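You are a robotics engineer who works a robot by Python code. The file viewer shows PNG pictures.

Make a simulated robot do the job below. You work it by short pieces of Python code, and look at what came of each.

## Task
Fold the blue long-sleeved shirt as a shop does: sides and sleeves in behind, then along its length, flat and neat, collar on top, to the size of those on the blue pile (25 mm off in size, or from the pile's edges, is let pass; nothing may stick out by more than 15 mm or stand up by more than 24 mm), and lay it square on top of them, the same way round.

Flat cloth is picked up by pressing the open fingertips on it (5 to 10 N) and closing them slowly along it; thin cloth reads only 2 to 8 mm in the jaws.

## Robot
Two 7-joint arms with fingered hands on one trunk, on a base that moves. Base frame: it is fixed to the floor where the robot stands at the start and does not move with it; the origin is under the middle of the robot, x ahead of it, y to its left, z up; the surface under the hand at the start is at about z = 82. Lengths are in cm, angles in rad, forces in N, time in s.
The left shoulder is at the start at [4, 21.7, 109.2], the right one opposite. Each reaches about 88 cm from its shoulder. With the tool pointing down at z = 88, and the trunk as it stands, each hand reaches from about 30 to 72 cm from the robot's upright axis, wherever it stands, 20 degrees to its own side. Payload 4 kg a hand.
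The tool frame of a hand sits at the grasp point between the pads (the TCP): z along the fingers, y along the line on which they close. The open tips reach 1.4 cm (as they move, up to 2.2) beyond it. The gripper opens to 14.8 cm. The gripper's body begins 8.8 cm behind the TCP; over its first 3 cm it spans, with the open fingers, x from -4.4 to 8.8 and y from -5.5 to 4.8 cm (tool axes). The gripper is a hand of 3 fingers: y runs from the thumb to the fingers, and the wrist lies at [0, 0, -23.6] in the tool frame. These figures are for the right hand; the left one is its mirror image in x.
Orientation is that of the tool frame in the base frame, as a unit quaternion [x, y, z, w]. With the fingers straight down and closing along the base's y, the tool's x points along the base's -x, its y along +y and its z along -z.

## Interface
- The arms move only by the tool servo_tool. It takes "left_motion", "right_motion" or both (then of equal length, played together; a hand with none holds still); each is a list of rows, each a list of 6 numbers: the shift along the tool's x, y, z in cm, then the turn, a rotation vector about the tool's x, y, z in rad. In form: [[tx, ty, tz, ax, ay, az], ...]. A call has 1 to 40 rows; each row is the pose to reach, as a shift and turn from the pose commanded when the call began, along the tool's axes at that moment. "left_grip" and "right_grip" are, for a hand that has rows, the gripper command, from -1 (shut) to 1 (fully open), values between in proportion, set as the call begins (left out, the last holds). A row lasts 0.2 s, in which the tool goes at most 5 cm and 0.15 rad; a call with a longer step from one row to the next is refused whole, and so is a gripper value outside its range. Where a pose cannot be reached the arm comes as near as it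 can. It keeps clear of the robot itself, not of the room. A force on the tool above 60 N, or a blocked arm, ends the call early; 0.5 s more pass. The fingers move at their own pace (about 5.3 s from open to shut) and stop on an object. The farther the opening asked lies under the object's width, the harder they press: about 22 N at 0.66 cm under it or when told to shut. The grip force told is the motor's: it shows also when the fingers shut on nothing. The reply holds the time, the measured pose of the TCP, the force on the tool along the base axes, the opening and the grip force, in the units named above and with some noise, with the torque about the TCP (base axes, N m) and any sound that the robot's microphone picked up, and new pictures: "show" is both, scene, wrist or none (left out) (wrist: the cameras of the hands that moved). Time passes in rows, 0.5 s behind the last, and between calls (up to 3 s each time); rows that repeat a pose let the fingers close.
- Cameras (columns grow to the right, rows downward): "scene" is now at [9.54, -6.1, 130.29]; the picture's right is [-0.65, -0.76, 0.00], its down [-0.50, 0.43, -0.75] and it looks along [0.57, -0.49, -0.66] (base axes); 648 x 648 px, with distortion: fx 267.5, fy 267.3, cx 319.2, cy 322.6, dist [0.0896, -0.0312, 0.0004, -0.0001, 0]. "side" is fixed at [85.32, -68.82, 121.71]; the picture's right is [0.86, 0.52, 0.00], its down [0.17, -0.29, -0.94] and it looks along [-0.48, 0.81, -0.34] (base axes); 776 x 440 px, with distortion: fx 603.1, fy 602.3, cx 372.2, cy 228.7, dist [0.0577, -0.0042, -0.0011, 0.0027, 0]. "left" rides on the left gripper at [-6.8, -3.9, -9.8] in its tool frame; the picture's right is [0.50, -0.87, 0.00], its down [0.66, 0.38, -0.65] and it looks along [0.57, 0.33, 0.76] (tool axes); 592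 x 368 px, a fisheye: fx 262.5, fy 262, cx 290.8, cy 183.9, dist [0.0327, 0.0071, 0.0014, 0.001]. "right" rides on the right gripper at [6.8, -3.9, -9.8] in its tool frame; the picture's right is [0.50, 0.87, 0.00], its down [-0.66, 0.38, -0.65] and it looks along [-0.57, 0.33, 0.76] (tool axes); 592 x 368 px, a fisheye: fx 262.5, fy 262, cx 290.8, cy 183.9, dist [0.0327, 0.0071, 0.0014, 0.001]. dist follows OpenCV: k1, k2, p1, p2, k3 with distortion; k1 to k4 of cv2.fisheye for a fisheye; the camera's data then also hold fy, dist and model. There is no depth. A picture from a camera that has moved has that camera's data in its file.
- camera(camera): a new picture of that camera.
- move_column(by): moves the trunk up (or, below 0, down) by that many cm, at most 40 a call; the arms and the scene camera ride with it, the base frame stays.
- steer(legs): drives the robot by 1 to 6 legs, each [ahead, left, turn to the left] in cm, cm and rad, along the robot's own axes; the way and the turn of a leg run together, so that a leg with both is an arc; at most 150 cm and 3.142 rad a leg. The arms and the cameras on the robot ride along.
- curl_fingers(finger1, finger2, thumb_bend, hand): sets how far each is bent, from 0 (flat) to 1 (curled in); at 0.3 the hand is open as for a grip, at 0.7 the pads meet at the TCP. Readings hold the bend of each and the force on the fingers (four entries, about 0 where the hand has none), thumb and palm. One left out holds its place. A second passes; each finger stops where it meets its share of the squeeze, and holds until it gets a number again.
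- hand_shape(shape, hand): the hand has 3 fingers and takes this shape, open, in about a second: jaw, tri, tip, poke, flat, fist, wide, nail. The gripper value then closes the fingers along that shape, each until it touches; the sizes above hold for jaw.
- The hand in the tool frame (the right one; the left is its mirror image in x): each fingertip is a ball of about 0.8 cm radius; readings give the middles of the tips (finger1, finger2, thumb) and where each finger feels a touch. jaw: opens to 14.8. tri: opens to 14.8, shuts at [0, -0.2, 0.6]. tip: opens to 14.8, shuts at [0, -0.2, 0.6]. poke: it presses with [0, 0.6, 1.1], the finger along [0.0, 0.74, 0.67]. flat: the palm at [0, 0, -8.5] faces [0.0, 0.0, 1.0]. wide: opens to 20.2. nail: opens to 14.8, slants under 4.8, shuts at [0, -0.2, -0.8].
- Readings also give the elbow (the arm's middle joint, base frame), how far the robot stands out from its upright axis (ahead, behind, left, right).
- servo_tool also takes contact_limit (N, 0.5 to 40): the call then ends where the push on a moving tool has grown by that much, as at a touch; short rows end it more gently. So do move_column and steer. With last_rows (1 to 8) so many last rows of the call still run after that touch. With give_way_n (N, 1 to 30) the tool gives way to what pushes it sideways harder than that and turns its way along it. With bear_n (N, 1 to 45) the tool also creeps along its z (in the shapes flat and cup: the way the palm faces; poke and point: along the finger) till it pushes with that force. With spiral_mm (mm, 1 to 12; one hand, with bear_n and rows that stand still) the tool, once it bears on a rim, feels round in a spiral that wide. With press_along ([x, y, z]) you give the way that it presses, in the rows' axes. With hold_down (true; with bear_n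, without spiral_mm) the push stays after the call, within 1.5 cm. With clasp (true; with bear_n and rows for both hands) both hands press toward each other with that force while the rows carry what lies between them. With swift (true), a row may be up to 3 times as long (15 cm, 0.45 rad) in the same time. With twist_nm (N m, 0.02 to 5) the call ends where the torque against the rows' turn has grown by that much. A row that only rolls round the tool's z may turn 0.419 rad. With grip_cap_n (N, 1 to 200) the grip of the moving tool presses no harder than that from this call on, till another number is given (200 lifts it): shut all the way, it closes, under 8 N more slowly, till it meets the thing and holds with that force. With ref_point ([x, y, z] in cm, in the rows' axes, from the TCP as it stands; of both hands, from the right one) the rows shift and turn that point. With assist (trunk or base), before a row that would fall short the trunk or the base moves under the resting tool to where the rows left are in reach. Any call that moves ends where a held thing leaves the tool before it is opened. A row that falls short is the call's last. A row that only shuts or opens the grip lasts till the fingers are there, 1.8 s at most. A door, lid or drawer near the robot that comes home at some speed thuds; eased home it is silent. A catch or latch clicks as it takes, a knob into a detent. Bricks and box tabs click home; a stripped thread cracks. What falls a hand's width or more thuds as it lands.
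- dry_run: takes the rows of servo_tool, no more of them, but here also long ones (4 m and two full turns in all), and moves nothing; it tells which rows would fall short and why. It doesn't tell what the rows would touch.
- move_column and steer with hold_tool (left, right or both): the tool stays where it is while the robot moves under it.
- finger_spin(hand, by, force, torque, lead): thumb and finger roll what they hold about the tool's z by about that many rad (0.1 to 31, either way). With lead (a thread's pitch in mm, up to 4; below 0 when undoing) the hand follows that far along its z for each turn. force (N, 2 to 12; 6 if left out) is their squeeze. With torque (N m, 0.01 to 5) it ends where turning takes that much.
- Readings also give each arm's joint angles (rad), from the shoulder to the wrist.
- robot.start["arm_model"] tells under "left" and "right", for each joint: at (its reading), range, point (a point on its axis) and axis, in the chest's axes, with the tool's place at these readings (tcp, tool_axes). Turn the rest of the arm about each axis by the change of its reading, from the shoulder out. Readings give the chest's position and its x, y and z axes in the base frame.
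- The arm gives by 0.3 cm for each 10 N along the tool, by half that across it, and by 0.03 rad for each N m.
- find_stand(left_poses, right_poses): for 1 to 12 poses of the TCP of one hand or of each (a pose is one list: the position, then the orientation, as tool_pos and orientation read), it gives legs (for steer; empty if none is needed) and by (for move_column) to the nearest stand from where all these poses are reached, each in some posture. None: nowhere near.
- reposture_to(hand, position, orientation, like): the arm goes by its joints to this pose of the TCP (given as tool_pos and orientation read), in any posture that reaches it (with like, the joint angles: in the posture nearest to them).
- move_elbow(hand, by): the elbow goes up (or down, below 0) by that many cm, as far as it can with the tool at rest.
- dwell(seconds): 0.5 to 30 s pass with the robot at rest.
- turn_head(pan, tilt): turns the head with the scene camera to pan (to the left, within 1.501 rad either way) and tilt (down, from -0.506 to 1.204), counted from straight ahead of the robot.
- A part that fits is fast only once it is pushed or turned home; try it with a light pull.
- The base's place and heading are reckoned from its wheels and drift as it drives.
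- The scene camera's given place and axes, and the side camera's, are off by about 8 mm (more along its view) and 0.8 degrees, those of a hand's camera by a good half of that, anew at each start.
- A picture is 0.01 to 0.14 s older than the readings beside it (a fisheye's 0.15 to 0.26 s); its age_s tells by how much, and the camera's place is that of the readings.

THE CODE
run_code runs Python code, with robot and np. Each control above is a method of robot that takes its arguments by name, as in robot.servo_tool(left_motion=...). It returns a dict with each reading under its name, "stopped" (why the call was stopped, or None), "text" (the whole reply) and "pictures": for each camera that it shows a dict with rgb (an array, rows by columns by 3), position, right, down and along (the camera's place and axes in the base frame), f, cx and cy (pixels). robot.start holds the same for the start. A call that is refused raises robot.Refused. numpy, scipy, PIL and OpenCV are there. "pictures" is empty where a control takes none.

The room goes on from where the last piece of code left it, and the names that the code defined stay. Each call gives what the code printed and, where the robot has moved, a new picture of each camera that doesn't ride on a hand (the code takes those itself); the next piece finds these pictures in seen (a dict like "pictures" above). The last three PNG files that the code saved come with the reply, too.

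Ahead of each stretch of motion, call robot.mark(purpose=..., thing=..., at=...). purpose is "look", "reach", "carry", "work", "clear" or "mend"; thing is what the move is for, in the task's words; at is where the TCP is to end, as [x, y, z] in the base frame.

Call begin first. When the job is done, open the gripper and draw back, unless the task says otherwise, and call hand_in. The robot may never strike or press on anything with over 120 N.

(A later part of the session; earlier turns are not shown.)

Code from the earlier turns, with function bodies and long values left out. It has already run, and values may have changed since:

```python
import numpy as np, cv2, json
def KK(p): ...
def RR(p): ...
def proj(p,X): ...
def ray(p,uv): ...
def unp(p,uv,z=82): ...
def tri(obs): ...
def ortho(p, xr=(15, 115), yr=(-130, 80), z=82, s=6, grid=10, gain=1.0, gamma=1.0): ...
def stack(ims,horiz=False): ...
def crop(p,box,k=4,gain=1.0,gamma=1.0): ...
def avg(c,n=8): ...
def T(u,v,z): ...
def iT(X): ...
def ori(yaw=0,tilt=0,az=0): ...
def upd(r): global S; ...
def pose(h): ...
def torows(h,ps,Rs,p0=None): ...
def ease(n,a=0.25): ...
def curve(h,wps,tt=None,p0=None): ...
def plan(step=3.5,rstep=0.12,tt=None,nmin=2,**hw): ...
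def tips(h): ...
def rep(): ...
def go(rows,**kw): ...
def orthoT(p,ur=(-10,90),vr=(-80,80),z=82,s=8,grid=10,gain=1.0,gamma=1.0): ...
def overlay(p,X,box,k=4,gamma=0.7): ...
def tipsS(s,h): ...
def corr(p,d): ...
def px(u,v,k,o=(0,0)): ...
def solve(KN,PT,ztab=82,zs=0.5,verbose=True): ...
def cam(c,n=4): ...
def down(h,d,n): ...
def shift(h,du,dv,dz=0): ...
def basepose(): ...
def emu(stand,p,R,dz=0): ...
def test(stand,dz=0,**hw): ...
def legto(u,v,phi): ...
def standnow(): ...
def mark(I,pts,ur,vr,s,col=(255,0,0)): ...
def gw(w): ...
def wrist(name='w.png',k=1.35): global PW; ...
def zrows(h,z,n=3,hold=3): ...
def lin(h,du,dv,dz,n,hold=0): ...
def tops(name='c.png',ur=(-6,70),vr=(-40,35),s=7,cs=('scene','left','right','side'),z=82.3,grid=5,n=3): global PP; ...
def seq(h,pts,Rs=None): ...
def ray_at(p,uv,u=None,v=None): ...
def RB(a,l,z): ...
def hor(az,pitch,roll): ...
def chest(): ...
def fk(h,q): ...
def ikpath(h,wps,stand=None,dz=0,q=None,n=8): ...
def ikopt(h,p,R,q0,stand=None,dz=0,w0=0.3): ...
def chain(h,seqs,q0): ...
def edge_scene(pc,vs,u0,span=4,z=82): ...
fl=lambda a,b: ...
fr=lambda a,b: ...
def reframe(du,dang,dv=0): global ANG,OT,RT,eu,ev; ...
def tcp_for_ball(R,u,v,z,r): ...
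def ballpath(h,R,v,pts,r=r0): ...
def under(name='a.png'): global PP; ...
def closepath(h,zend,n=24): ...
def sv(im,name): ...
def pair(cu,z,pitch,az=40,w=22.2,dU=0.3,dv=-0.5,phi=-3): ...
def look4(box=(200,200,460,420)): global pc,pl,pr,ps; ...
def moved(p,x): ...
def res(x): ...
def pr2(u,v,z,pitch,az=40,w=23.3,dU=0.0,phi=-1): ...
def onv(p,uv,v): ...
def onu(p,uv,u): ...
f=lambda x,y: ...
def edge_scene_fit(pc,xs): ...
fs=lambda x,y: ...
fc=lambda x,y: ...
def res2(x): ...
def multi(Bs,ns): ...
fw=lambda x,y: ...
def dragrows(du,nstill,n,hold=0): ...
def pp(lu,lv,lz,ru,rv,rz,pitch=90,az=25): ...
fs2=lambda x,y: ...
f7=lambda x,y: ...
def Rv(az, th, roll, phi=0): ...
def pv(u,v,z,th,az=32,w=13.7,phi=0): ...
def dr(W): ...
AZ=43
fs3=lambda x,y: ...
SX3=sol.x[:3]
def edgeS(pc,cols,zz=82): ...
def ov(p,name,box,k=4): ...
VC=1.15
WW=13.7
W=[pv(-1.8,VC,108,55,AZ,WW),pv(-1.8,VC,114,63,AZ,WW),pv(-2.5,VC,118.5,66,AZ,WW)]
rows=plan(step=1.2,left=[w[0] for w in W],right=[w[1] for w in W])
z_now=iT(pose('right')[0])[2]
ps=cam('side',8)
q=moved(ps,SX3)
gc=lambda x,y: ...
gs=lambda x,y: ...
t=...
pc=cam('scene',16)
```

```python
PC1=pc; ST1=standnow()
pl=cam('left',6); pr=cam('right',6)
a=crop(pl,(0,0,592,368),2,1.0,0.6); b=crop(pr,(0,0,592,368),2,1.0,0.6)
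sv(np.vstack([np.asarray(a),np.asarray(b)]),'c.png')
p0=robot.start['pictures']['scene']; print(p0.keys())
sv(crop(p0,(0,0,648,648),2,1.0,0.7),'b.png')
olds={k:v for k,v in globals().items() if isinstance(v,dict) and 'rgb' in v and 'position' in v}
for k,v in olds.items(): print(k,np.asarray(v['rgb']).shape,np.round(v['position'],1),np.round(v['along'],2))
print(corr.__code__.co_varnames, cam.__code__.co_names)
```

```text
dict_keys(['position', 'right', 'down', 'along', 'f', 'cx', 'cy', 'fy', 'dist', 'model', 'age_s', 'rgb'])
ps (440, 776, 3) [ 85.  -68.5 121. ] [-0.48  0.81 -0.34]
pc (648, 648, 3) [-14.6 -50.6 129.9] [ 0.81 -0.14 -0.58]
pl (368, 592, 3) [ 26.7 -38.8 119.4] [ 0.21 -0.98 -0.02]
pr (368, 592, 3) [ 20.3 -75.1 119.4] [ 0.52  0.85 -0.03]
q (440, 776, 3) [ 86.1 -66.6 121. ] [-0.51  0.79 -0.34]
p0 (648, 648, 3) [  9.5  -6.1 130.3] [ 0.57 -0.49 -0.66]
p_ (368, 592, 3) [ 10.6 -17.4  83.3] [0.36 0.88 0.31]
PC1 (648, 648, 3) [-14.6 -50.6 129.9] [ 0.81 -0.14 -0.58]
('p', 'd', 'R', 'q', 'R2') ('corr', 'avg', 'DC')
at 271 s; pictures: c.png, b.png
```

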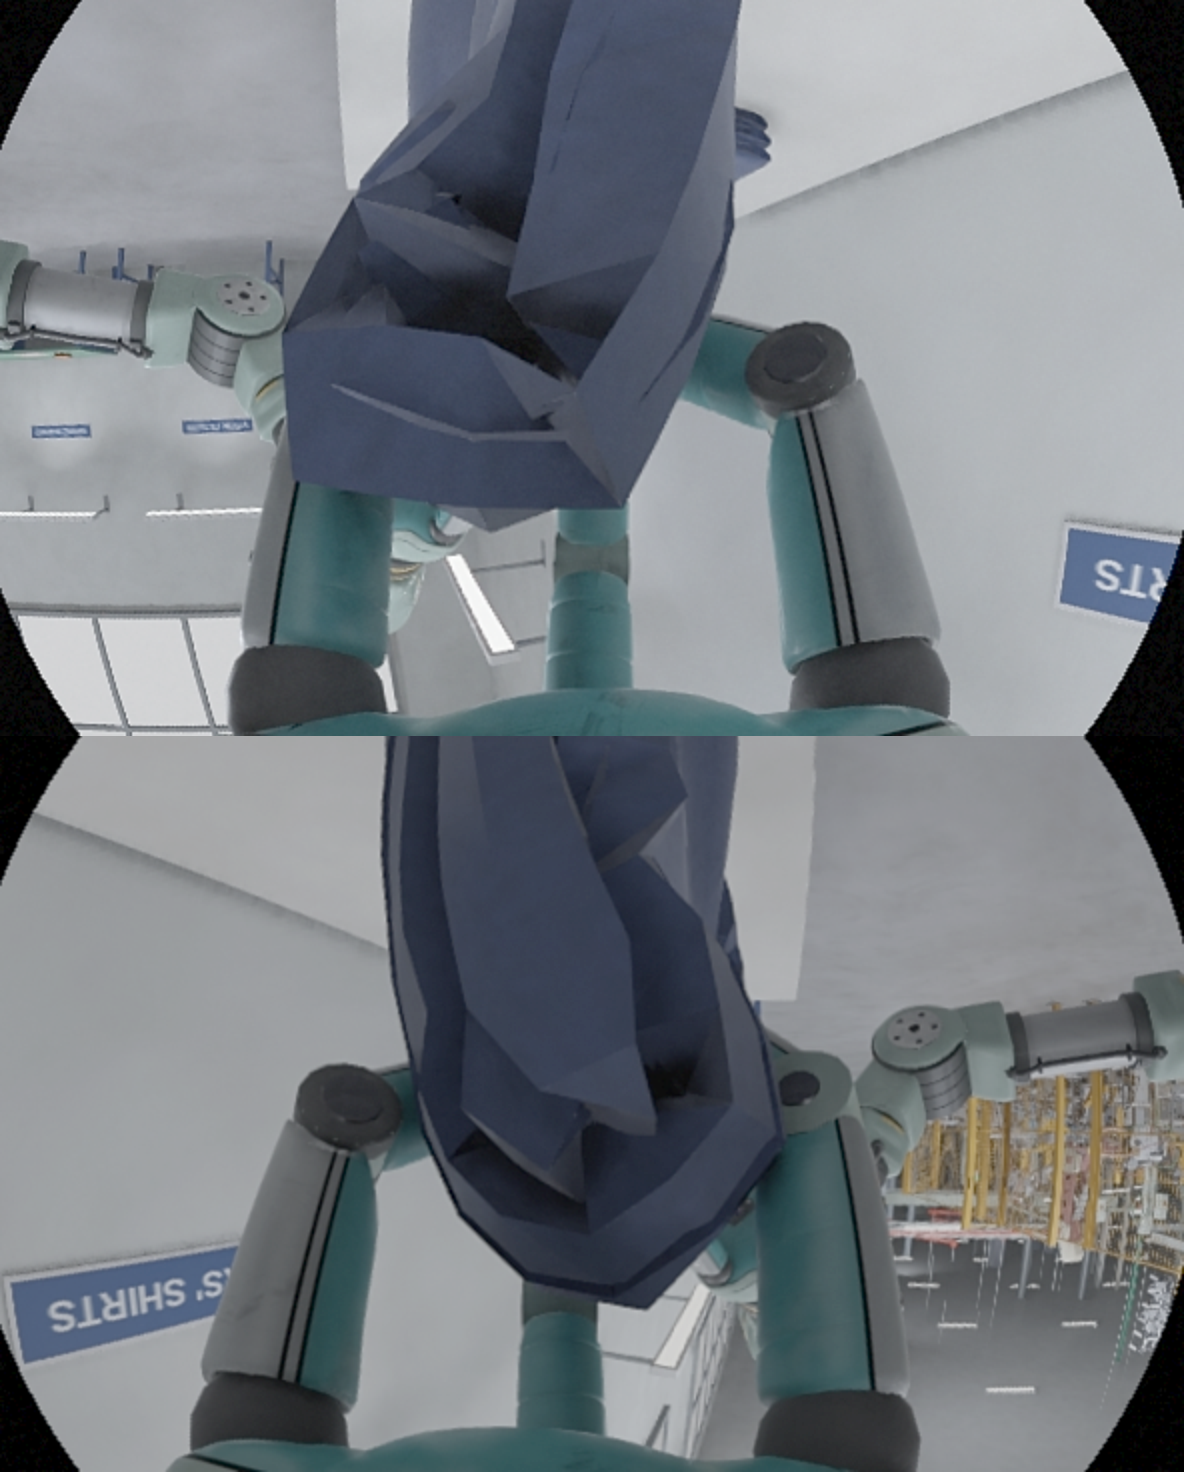

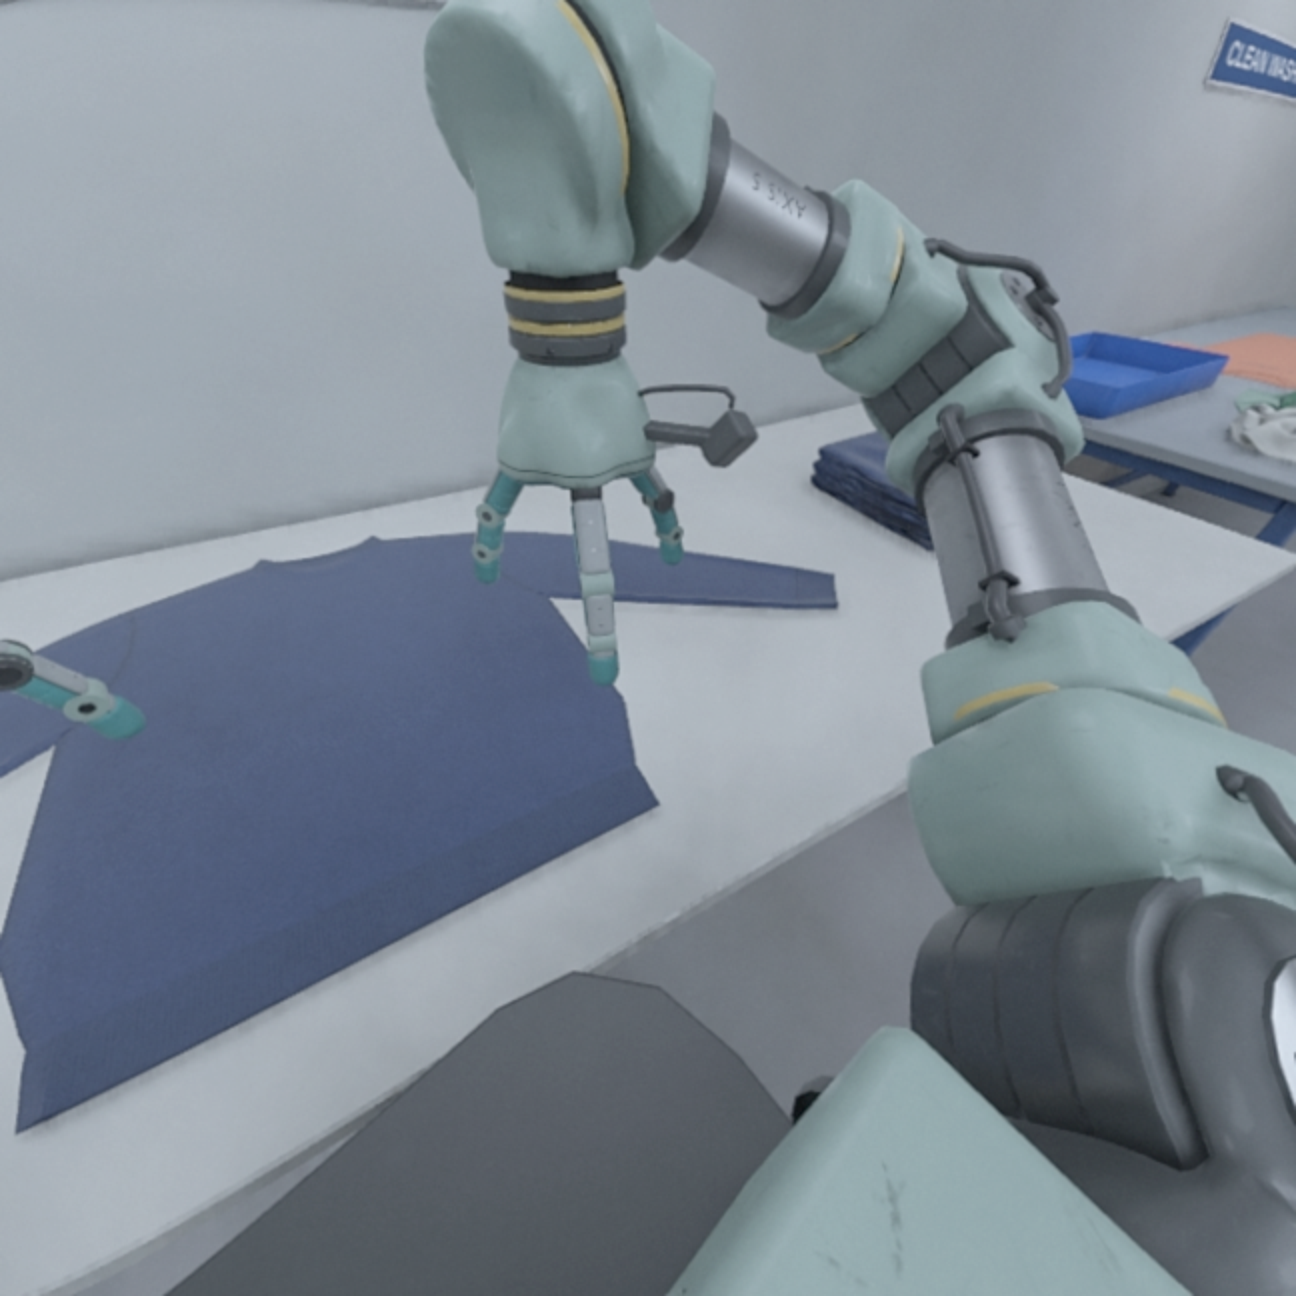

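```python
sv(crop(pl,(350,35,410,105),14,1.0,0.6),'c.png')
g1=lambda x,y:(390+x/7-0.43,230+y/7-0.43)
pts={'far-left top':(168,272),'far-right top':(712,262),'top L tip':(570,682),'top R tip':(976,682),'top R corner':(1098,580),'top R hem corner':(1112,612),'top L corner':(335,627),'top Lsh':(480,627),'bot L corner':(284,719),'bot L tip':(502,785),'bot R tip':(886,795),'bot R corner':(1026,735),'far-left bottom':(143,400),'mid R corner':(1072,657)}
for n,xy in pts.items():
    print(n,[np.round(iT(unp(pc,g1(*xy),z))[0],1).tolist() for z in ((87.5,88.5,89.5) if 'top' in n else (82,83,84) if 'bot' in n else (85,86))])
print('table far right corner',np.round(iT(unp(pc,g1(735,167),82)),1),'right edge',np.round(iT(unp(pc,g1(1128,438),82)),1),np.round(iT(unp(pc,g1(1460,680),82)),1))
sv(stack([orthoT(pc,(15,75),(-128,-78),88.5,14,5,1.0,0.55),orthoT(pc,(15,75),(-128,-78),83,14,5,1.0,0.55)],True),'a.png')
```

```text
far-left top [[63.9, -89.6, 87.5], [61.6, -88.8, 88.5], [59.4, -87.9, 89.5]]
far-right top [[64.4, -118.1, 87.5], [62.1, -116.6, 88.5], [59.9, -115.1, 89.5]]
top L tip [[26.1, -93.9, 87.5], [24.8, -92.9, 88.5], [23.4, -92.0, 89.5]]
top R tip [[26.3, -108.3, 87.5], [24.9, -107.0, 88.5], [23.5, -105.7, 89.5]]
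top R corner [[33.2, -117.1, 87.5], [31.7, -115.6, 88.5], [30.1, -114.1, 89.5]]
top R hem corner [[30.9, -116.1, 87.5], [29.4, -114.6, 88.5], [27.9, -113.2, 89.5]]
top L corner [[29.8, -86.6, 87.5], [28.3, -85.8, 88.5], [26.8, -85.1, 89.5]]
top Lsh [[29.8, -92.1, 87.5], [28.3, -91.2, 88.5], [26.9, -90.3, 89.5]]
bot L corner [[31.0, -86.3, 82.0], [29.7, -85.7, 83.0], [28.4, -85.0, 84.0]]
bot L tip [[26.8, -93.3, 82.0], [25.5, -92.5, 83.0], [24.3, -91.7, 84.0]]
bot R tip [[26.4, -107.4, 82.0], [25.1, -106.3, 83.0], [23.9, -105.2, 84.0]]
bot R corner [[30.2, -115.0, 82.0], [28.9, -113.7, 83.0], [27.6, -112.4, 84.0]]
far-left bottom [[59.6, -88.2, 82.0], [57.7, -87.5, 83.0], [55.8, -86.8, 84.0]]
mid R corner [[31.4, -116.1, 85.0], [30.0, -114.7, 86.0]]
table far right corner [[  92.4 -135.5   82. ]] right edge [[  54.8 -135.2   82. ]] [[  34.2 -134.3   82. ]]
at 271 s; pictures: c.png, a.png
```

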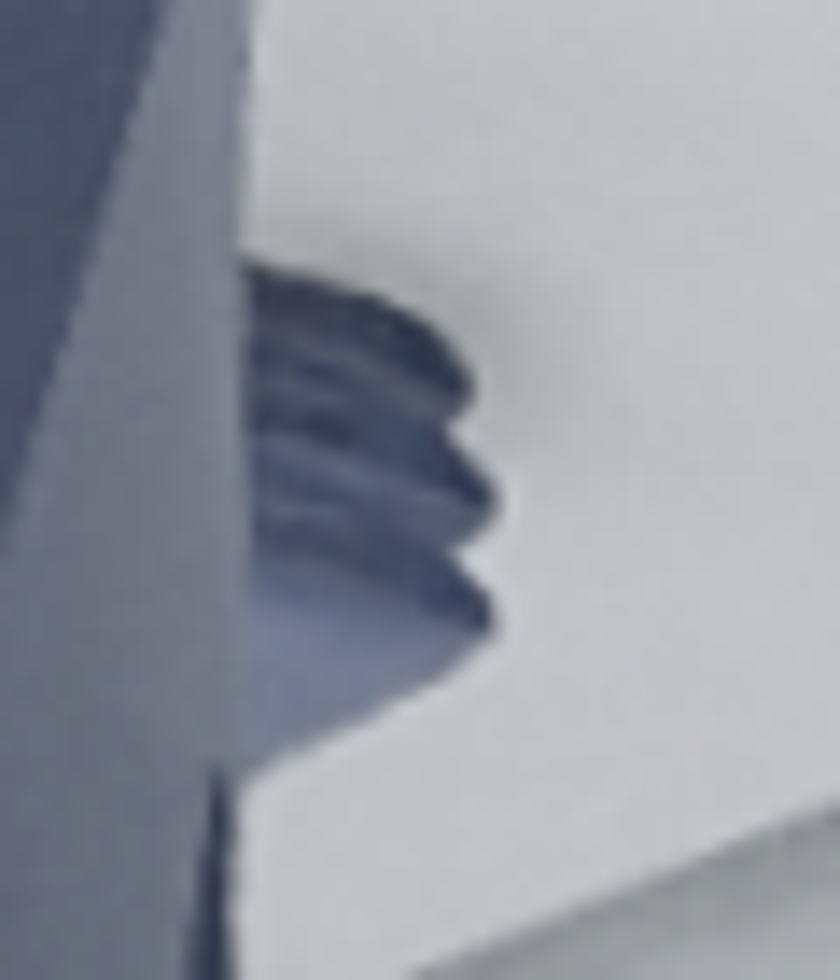

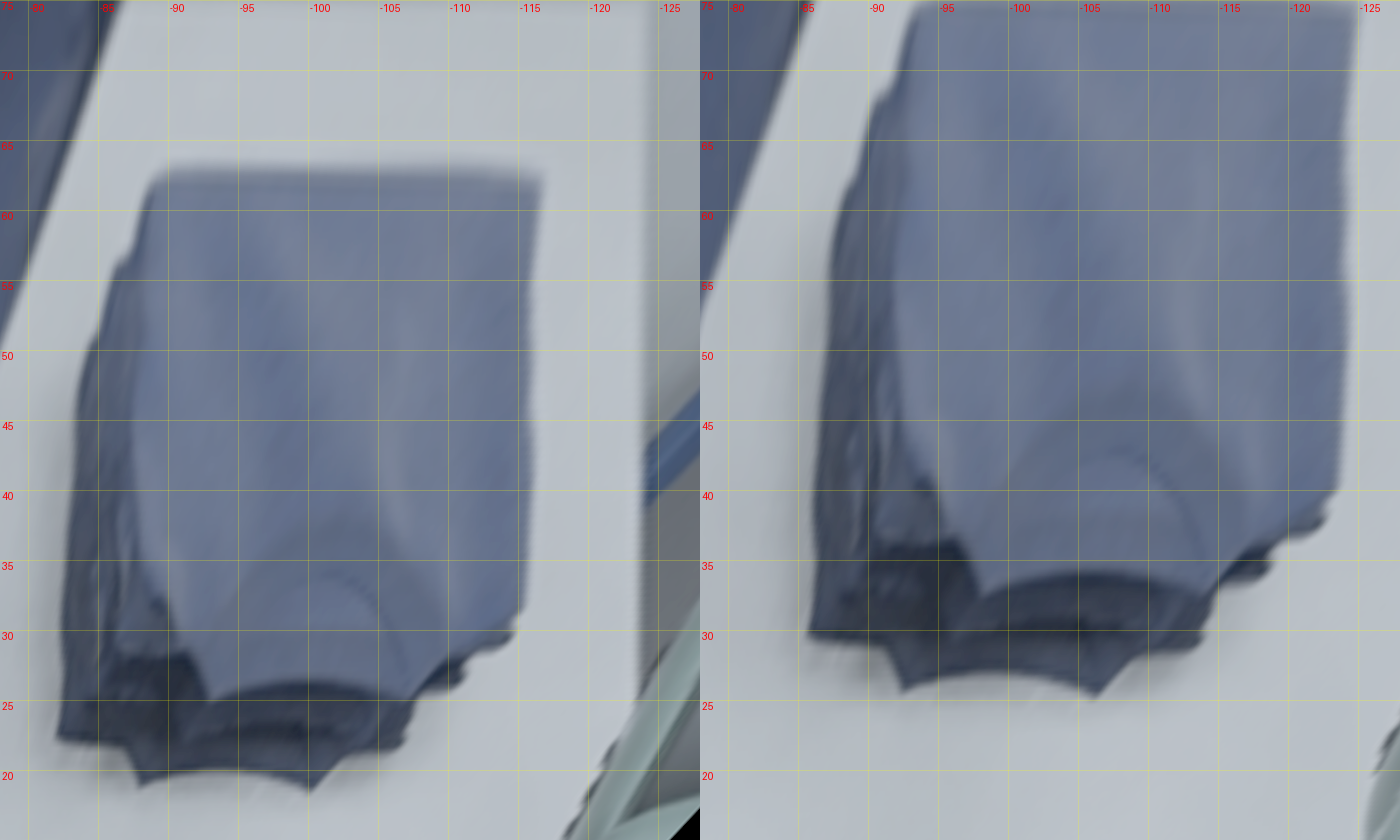

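```python
g2=lambda x,y:(350+x/14-0.46,35+y/14-0.46)
for n,a,b in [('top',(165,275),(493,625)),('mid',(148,322),(498,503)),('bot',(140,372),(474,392))]:
    t=tri([(pc,g1(*a)),(pl,g2(*b))]); print(n,np.round(iT(t[0]),1),t[1])
# check of both cameras on the table's far edge / near-right corner
for uv in [(1100/2,76/2),(900/2,152/2),(760/2,208/2)]: print('left cam far edge',np.round(iT(unp(pl,uv,82)),1))
for uv in [(336/2,20/2),(346/2,186/2)]: print('left cam near edge',np.round(iT(unp(pl,uv,82)),1))
for xy in [(100,175),(400,171),(700,167)]: print('scene far edge',np.round(iT(unp(pc,g1(*xy),82)),1))
```

```text
top [ 58.  -87.3  89.8] [array([-0.1,  0.4]), array([0.1, 0.4])]
mid [ 58.5 -87.2  87. ] [array([-0.1,  0.3]), array([0.1, 0.4])]
bot [ 58.5 -87.3  84.2] [array([-0. ,  0.1]), array([0. , 0.1])]
left cam far edge [[ 89.9 -47.6  82. ]]
left cam far edge [[ 90.4 -85.3  82. ]]
left cam far edge [[  89.9 -124.6   82. ]]
left cam near edge [[  0.7 -83.3  82. ]]
left cam near edge [[   0.6 -132.3   82. ]]
scene far edge [[ 92.5 -94.   82. ]]
scene far edge [[  92.5 -113.9   82. ]]
scene far edge [[  92.5 -133.3   82. ]]
at 271 s; pictures: none, as the robot has not moved
```

```python
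upd(robot.steer(legs=[legto(-41.5,-101.3,-1.0)])); rep(); print(standnow())
pc=cam('scene',16); pl=cam('left',6); pr=cam('right',6)
sv(crop(pc,(150,180,648,480),3,1.0,0.6),'a.png')
a=crop(pl,(0,0,592,368),2,1.0,0.6); b=crop(pr,(0,0,592,368),2,1.0,0.6)
sv(np.vstack([np.asarray(a),np.asarray(b)]),'c.png')
print(edgeS(pc,[-130,-120,-110,-95,-80,-65,-50],79.5))
```

```text
t 274.8 stopped None base [-31.65, -94.71, -0.182] chest z 108.91
left uvz [ 16.79 -94.41 118.47] F [0.9, -3.2, -3.6] w 0.46 gf 17.7 ff [0.0, 0.0, 0.1, 0.1, 0.1, 0.0] q [ 1.62  0.44 -0.68  1.44 -2.21  2.02  1.25] elb [ -3. -66. 113.]
   tips [[15.44, -95.04, 117.23], [17.38, -94.87, 118.5], [17.62, -94.18, 117.79]]
right uvz [  16.87 -107.99  118.52] F [0.6, 1.1, -0.3] w 0.56 gf 17.7 ff [0.0, 0.0, 0.0, 0.1, 0.0, 0.0] q [ 1.64  0.45 -0.72  1.43 -2.16  1.98  1.26] elb [  -4. -137.  114.]
   tips [[15.22, -107.44, 117.18], [17.48, -107.37, 118.5], [17.56, -108.2, 117.93]]
[ -41.27 -100.77   -0.23]
[[0.99, -130.27], [1.02, -120.22], [1.02, -110.11], [1.01, -94.95], [1.0, -79.87], [0.96, -64.67], [0.97, -49.62]]
at 276 s; pictures: scene, side, a.png, c.png
```

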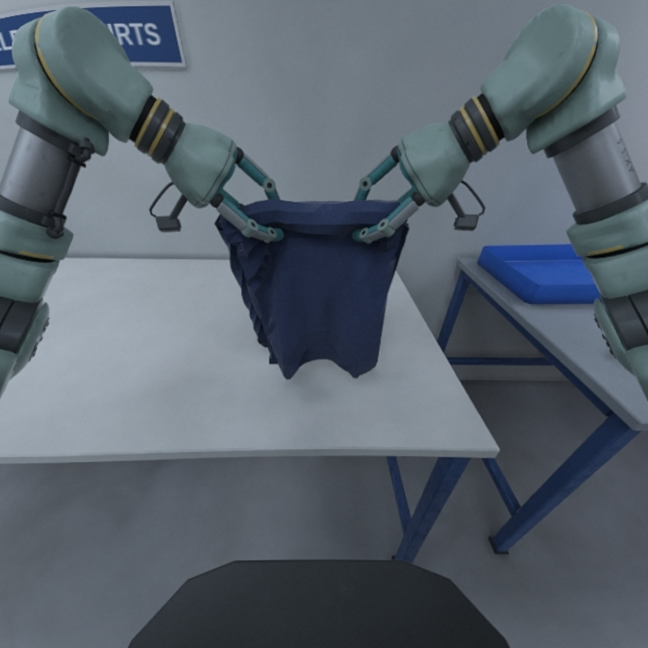

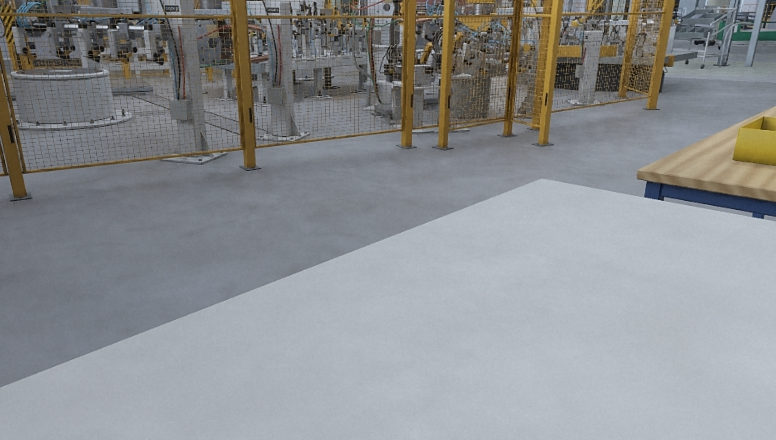

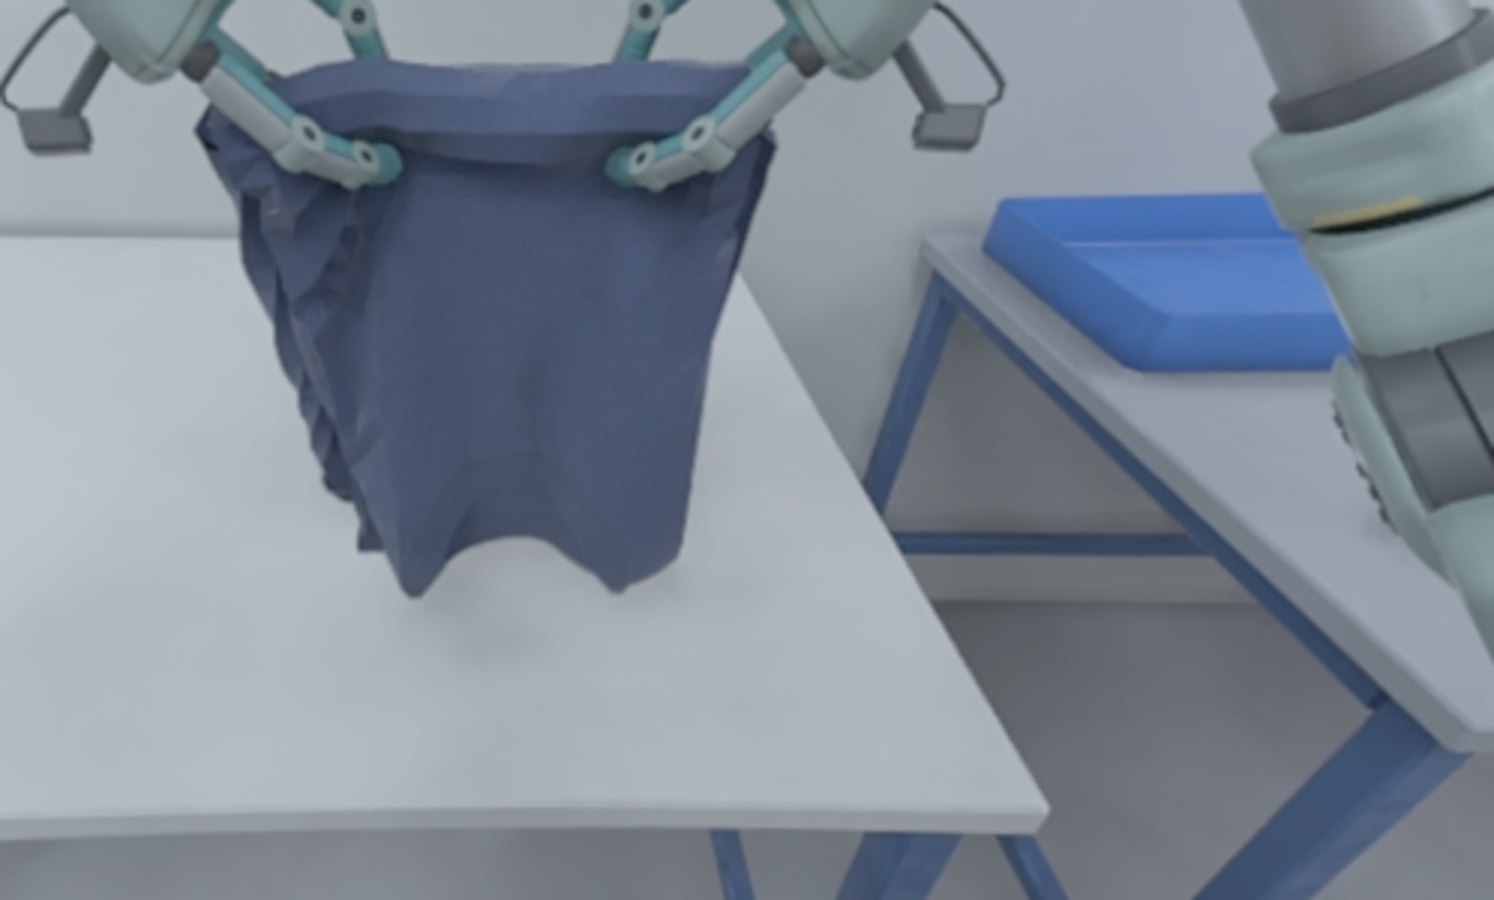

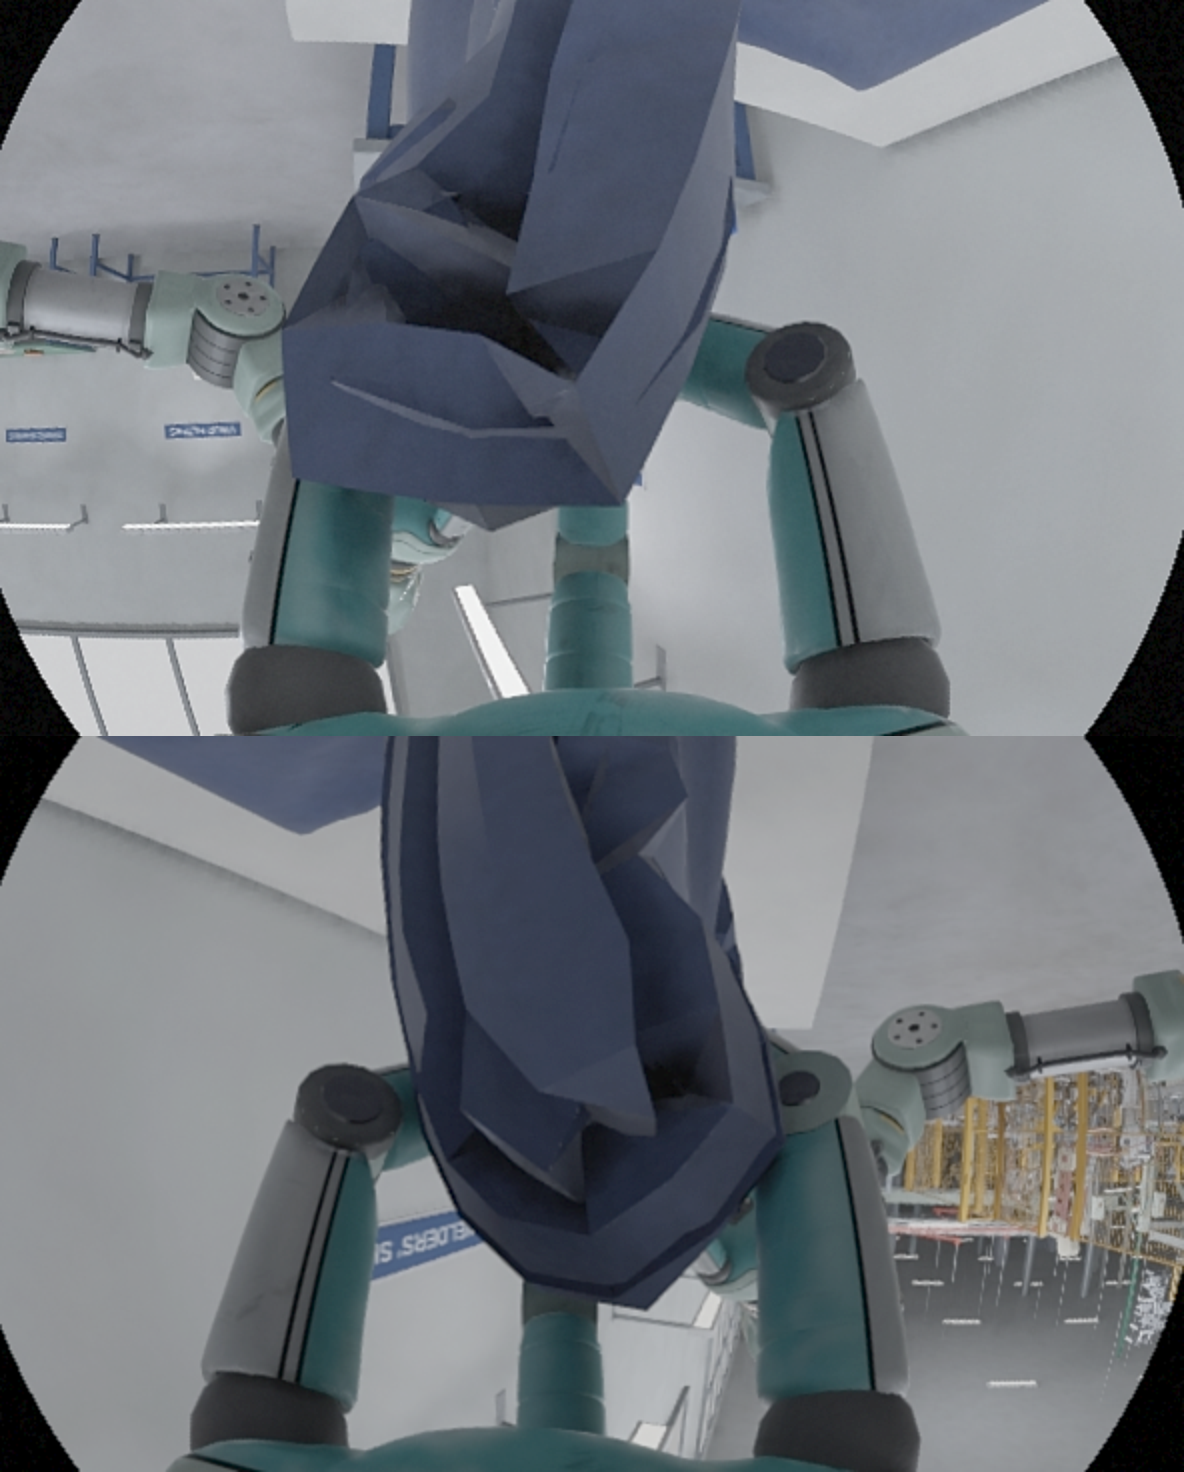

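```python
g3=lambda x,y:(150+x/3-0.33,180+y/3-0.33); h2=lambda x,y:(x/2-0.25,y/2-0.25)
print('scene table corner',np.round(iT(unp(pc,g3(1049,808),82)),1),'right edge',[np.round(iT(unp(pc,g3(*xy),82))[0,:2],1).tolist() for xy in [(742,278),(863,483),(935,606)]],'far',np.round(iT(unp(pc,g3(100,237),82)),1))
print('left cam far-right table corner',np.round(iT(unp(pl,h2(884,148),82)),1),'near-right',np.round(iT(unp(pl,h2(291,39),82)),1))
print('right cam far edge',np.round(iT(unp(pr,h2(200,862-736),82)),1),'near edge',np.round(iT(unp(pr,h2(860,800-736),82)),1))
for n,o in [('far-right',[(PC1,g1(714,264)),(pl,h2(862,90))]),('far-left',[(PC1,g1(168,272)),(pr,h2(303,834-736))]),('table far right',[(PC1,g1(735,167)),(pl,h2(884,148))])]:
    t=tri(o); print(n,np.round(iT(t[0]),1),t[1])
for z in (89,90): print(z,'FR',np.round(iT(unp(pl,h2(862,90),z)),1),'FL',np.round(iT(unp(pr,h2(303,98),z)),1),'far edge L cam',np.round(iT(unp(pl,h2(1040,3),z)),1),'R cam',np.round(iT(unp(pr,h2(105,3),z)),1),'right edge',np.round(iT(unp(pl,h2(740,43),z)),1),'left edge',np.round(iT(unp(pr,h2(380,75),z)),1))
# far edge common point by both wrist cams: solve height where both give the same u
for z in (88,89,90,91):
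    A_=iT(unp(pl,np.array([h2(880,82),h2(1040,3)]),z)); B_=iT(unp(pr,np.array([h2(285,92),h2(105,3)]),z)); print(z,np.round(A_[:,:2],1).tolist(),np.round(B_[:,:2],1).tolist())
```

```text
scene table corner [[   1.2 -133.9   82. ]] right edge [[77.7, -134.2], [32.3, -134.4], [17.2, -134.3]] far [[ 92.2 -39.7  82. ]]
left cam far-right table corner [[  91.  -133.9   82. ]] near-right [[   0.8 -133.8   82. ]]
right cam far edge [[ 92.1 -83.7  82. ]] near edge [[  1.1 -63.6  82. ]]
far-right [  57.8 -113.7   90.3] [array([-0.4, -0. ]), array([-0.5,  0.1])]
far-left [ 58.2 -87.5  90. ] [array([-0.,  0.]), array([-0. ,  0.1])]
table far right [  83.5 -129.4   85.5] [array([-0.8, -0.1]), array([-0.9,  0.1])]
89 FR [[  59.9 -115.    89. ]] FL [[ 59.8 -86.5  89. ]] far edge L cam [[ 60.5 -93.2  89. ]] R cam [[  60.4 -110.6   89. ]] right edge [[  42.3 -115.1   89. ]] left edge [[ 48.8 -85.3  89. ]]
90 FR [[  58.3 -114.    90. ]] FL [[ 58.2 -87.6  90. ]] far edge L cam [[ 58.9 -92.8  90. ]] R cam [[  58.8 -110.9   90. ]] right edge [[  41.3 -114.    90. ]] left edge [[ 47.5 -86.4  90. ]]
88 [[61.8, -113.6], [62.1, -93.5]] [[62.0, -87.6], [62.0, -110.3]]
89 [[60.2, -112.6], [60.5, -93.2]] [[60.4, -88.7], [60.4, -110.6]]
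90 [[58.6, -111.6], [58.9, -92.8]] [[58.8, -89.7], [58.8, -110.9]]
91 [[57.0, -110.6], [57.3, -92.5]] [[57.2, -90.7], [57.2, -111.2]]
at 276 s; pictures: none, as the robot has not moved
```

```python
def lay(u,z,th,v=None):
    if v is None: v=np.interp(u,[17,30,54],[-100.9,-100.6,-101.5])
    return pv(u,v,z,th,AZ,13.6,phi=0)
LP=[lay(16.8,118.5,66,-101.2),lay(19,114.5,66),lay(22.5,110,65),lay(28,107.3,63),lay(35,104,61),lay(41,100.5,59),lay(47,97.5,58),lay(52,95.5,58),lay(54.3,94.5,58)]
t=test((-23,-101.0,-0.2),0,left=[w[0] for w in LP],right=[w[1] for w in LP]); print(t[:400])
if 'every' in t:
    robot.mark(purpose='carry',thing='folded blue shirt (stand close to the table to reach the far end of the pile)',at=[float(x) for x in pose('right')[0]])
    r=robot.steer(legs=[legto(-23.2,-101.0,-0.2)],hold_tool='both'); upd(r); rep(); print(standnow(), r['stopped'])
    pc=cam('scene',12); pl=cam('left',6); pr=cam('right',6)
    a=crop(pl,(0,0,592,368),2,1.0,0.6); b=crop(pr,(0,0,592,368),2,1.0,0.6)
    sv(np.vstack([np.asarray(a),np.asarray(b)]),'c.png')
    sv(crop(pc,(100,180,600,600),3,1.0,0.6),'a.png')
    print(edgeS(pc,[-130,-122,-80,-72,-65],82))
```

```text
every row is in reach
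t 280.6 stopped None base [-14.17, -98.46, -0.181] chest z 108.84
left uvz [ 16.46 -94.05 118.46] F [1.1, -2.6, -3.3] w 0.46 gf 18.5 ff [0.1, 0.1, 0.0, 0.1, 0.0, 0.0] q [ 1.58  0.52 -0.47  2.1  -2.14  2.2   1.76] elb [ 13. -62. 112.]
   tips [[15.12, -94.69, 117.22], [17.05, -94.51, 118.49], [17.29, -93.82, 117.78]]
right uvz [  16.63 -107.55  118.53] F [0.4, 0.9, -0.5] w 0.56 gf 17.6 ff [0.1, 0.0, 0.1, 0.1, 0.0, 0.1] q [ 1.6   0.54 -0.52  2.09 -2.09  2.12  1.78] elb [  13. -140.  112.]
   tips [[14.97, -107.01, 117.18], [17.24, -106.92, 118.51], [17.32, -107.75, 117.94]]
[ -23.41 -101.37   -0.17] None
[[0.65, -130.05], [0.63, -122.1], [0.86, -79.82], [0.48, -71.95], [0.85, -64.71]]
at 282 s; pictures: scene, side, c.png, a.png
```

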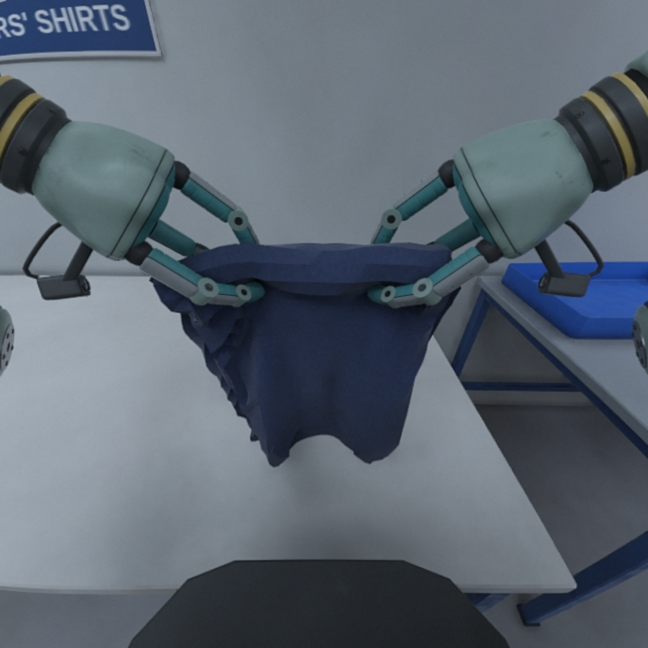

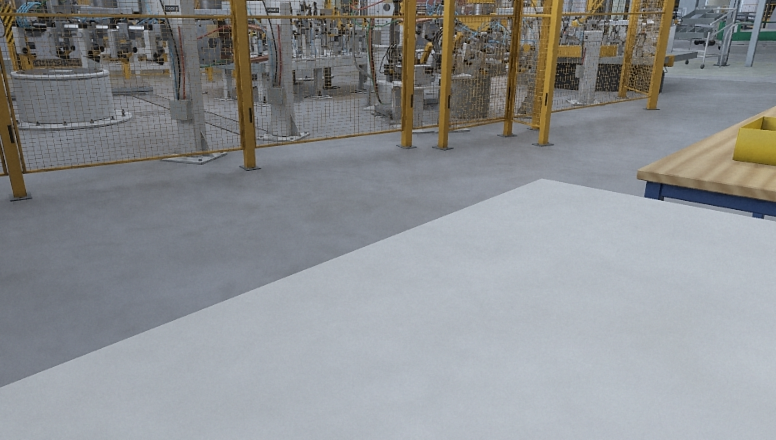

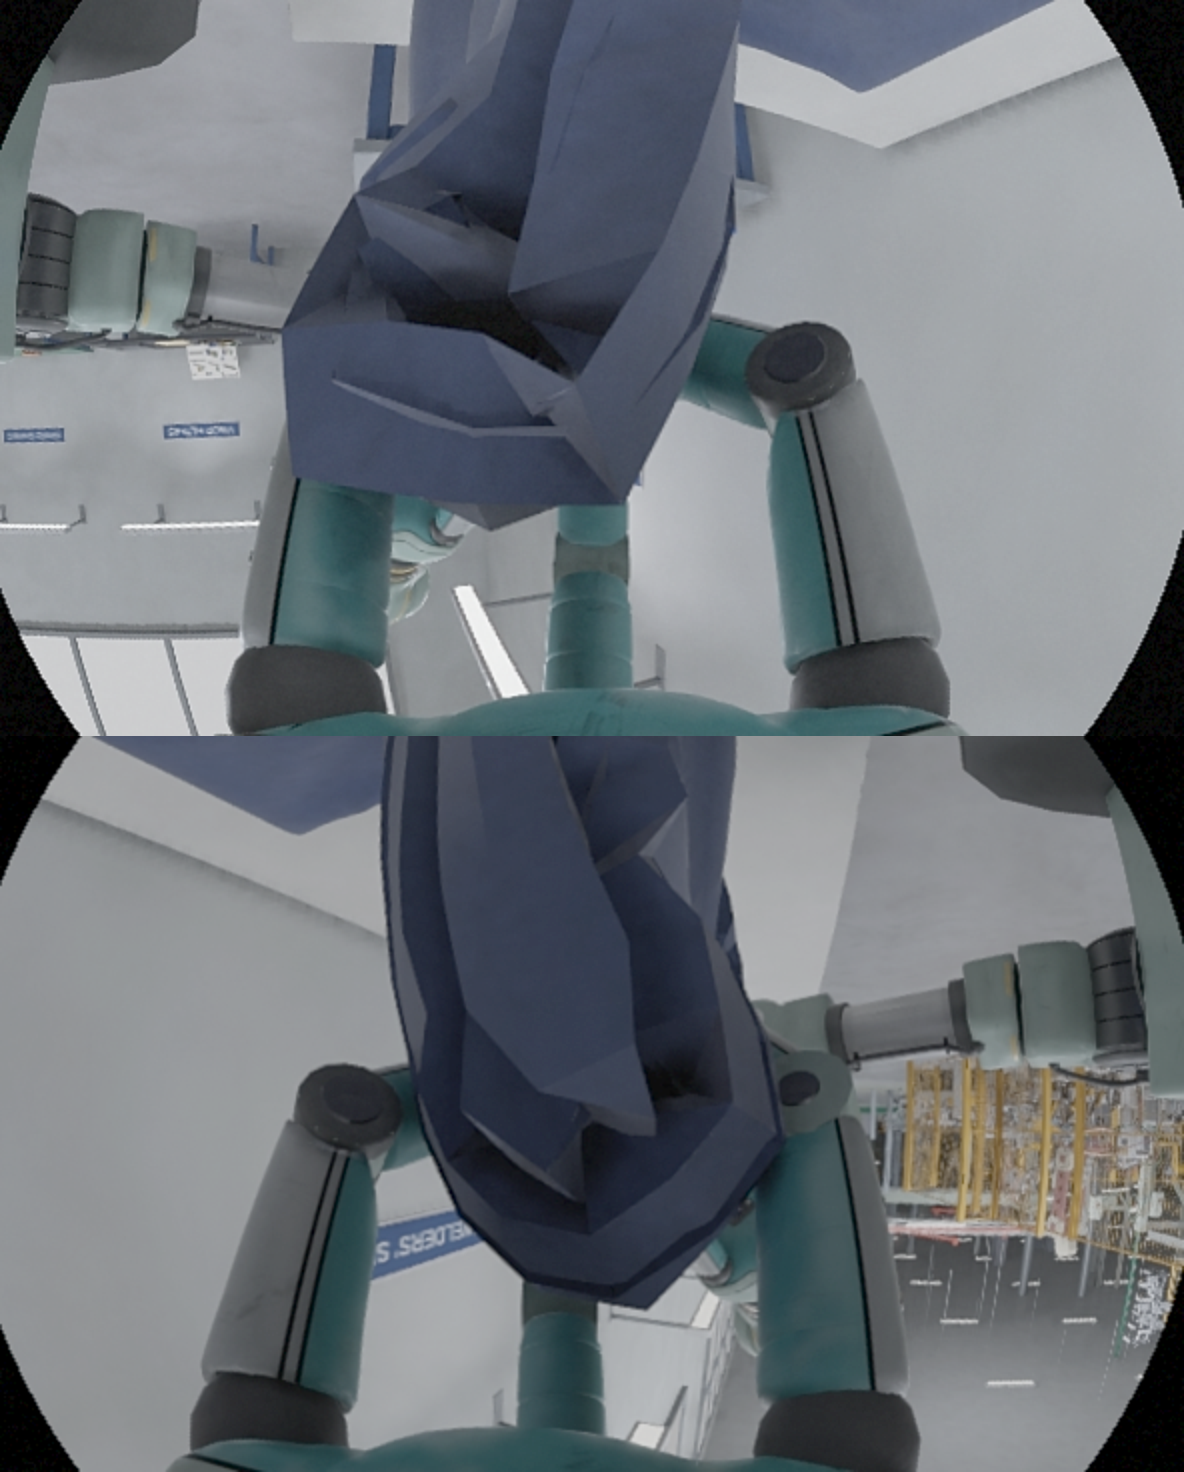

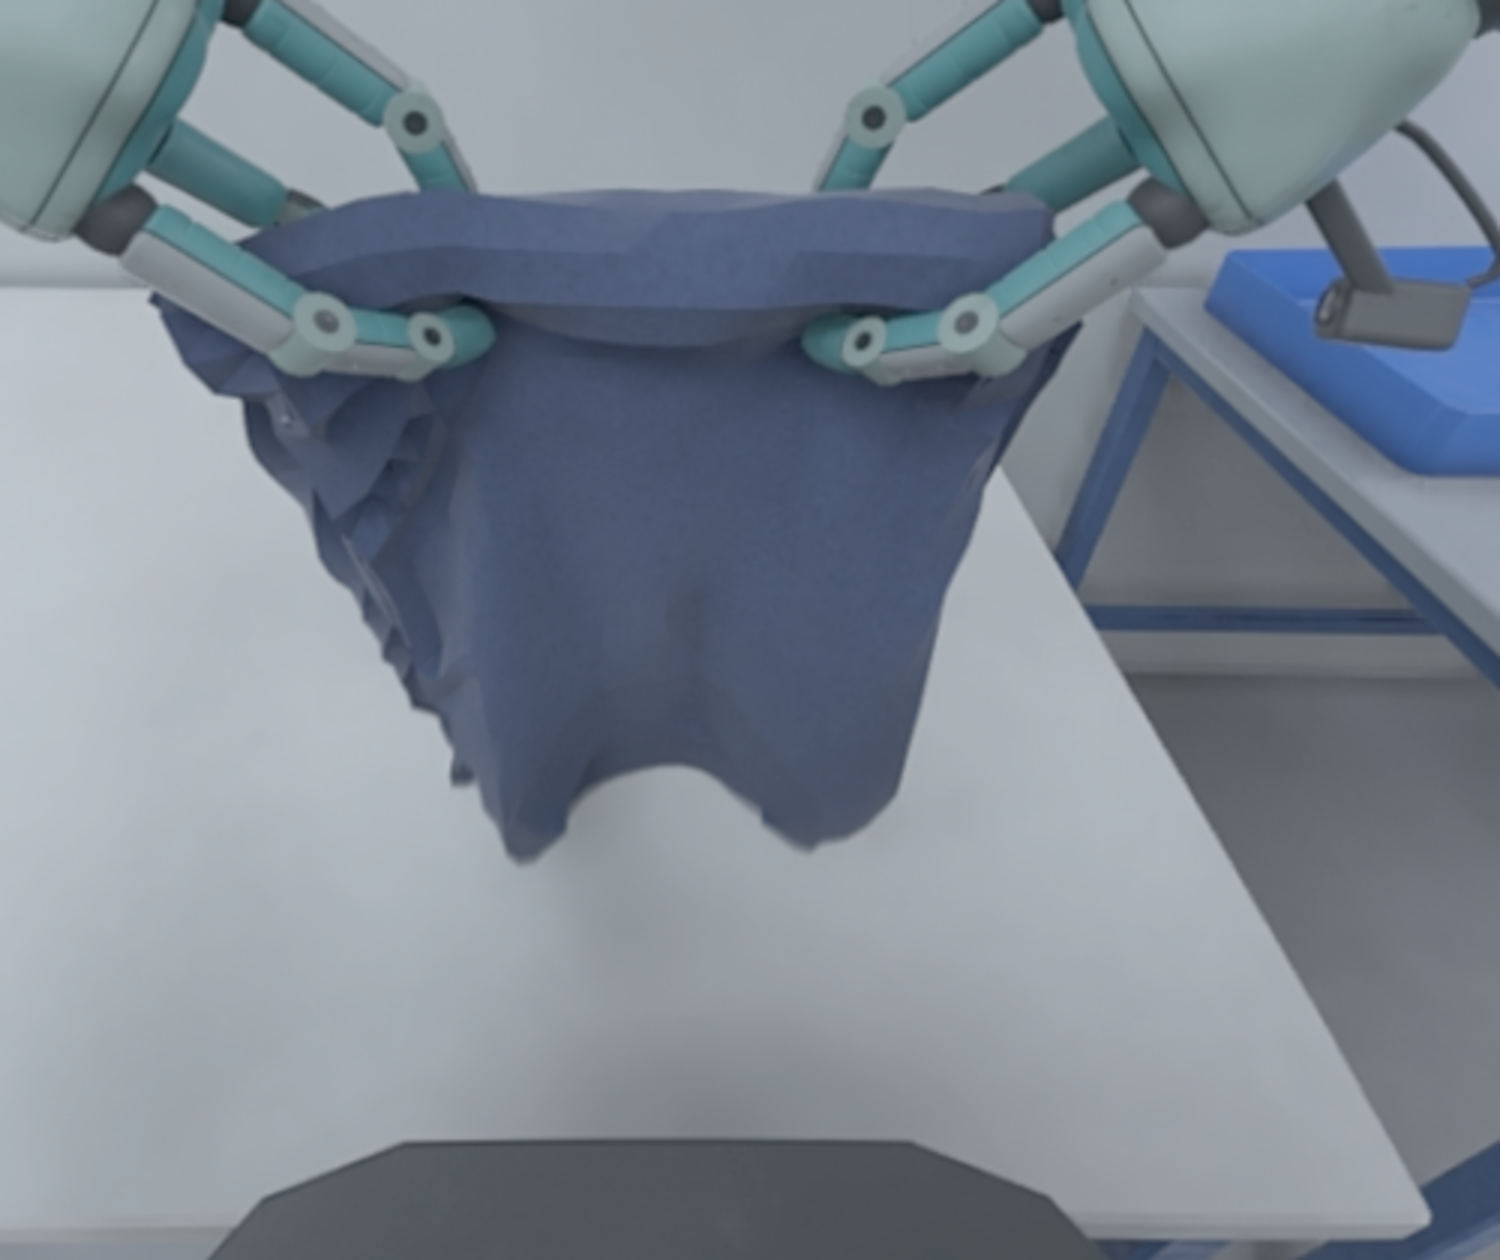

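```python
for z in (89.7,): print('FR',np.round(iT(unp(pl,h2(862,92),z)),1),'FL',np.round(iT(unp(pr,h2(300,98),z)),1))
print('table corner',np.round(iT(unp(pc,(100+1432/3-0.33,180+1217/3-0.33),82)),1))
robot.mark(purpose='carry',thing='folded blue shirt: lay it on the blue pile',at=[float(x) for x in T(54,-108.3,94.5)])
W=LP[1:5]
rows=plan(step=1.3,left=[w[0] for w in W],right=[w[1] for w in W]); t=robot.dry_run(**rows)['text'].split('\n')[0]; print(len(rows['left_motion']),t)
def lookP(zz=91):
    global pc,pl,pr
    pc=cam('scene',12); pl=cam('left',6); pr=cam('right',6)
    a=crop(pl,(0,0,592,368),2,1.0,0.6); b=crop(pr,(0,0,592,368),2,1.0,0.6)
    sv(np.vstack([np.asarray(a),np.asarray(b)]),'c.png')
    sv(crop(pc,(190,230,450,470),5,1.0,0.5),'a.png')
    sv(orthoT(pc,(10,70),(-124,-76),zz,20,5,1.0,0.5),'b.png')
if 'every' in t:
    r=go(rows); rep(); lookP(89)
```

```text
FR [[  59.  -114.    89.7]] FL [[ 58.5 -86.9  89.7]]
table corner [[   1.3 -133.7   82. ]]
24 every row is in reach
t 287.6 stopped None base [-14.18, -98.46, -0.181] chest z 108.87
left uvz [ 35.07 -94.02 103.92] F [-0.6, -2.7, -2.8] w 0.46 gf 17.7 ff [0.1, 0.0, 0.0, 0.1, 0.1, 0.1] q [ 1.23  0.51 -0.62  1.74 -2.3   1.8   1.28] elb [ 12. -63. 100.]
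   tips [[33.82, -94.64, 102.57], [35.65, -94.48, 104.0], [35.95, -93.79, 103.31]]
right uvz [  35.   -107.56  104.  ] F [-0.5, 0.6, -0.7] w 0.56 gf 17.9 ff [0.1, 0.0, 0.0, 0.0, 0.0, 0.1] q [ 1.25  0.53 -0.67  1.75 -2.26  1.74  1.34] elb [  12. -140.  101.]
   tips [[33.47, -107.01, 102.52], [35.62, -106.95, 104.03], [35.74, -107.77, 103.47]]
at 288 s; pictures: scene, side, c.png, a.png, b.png
```

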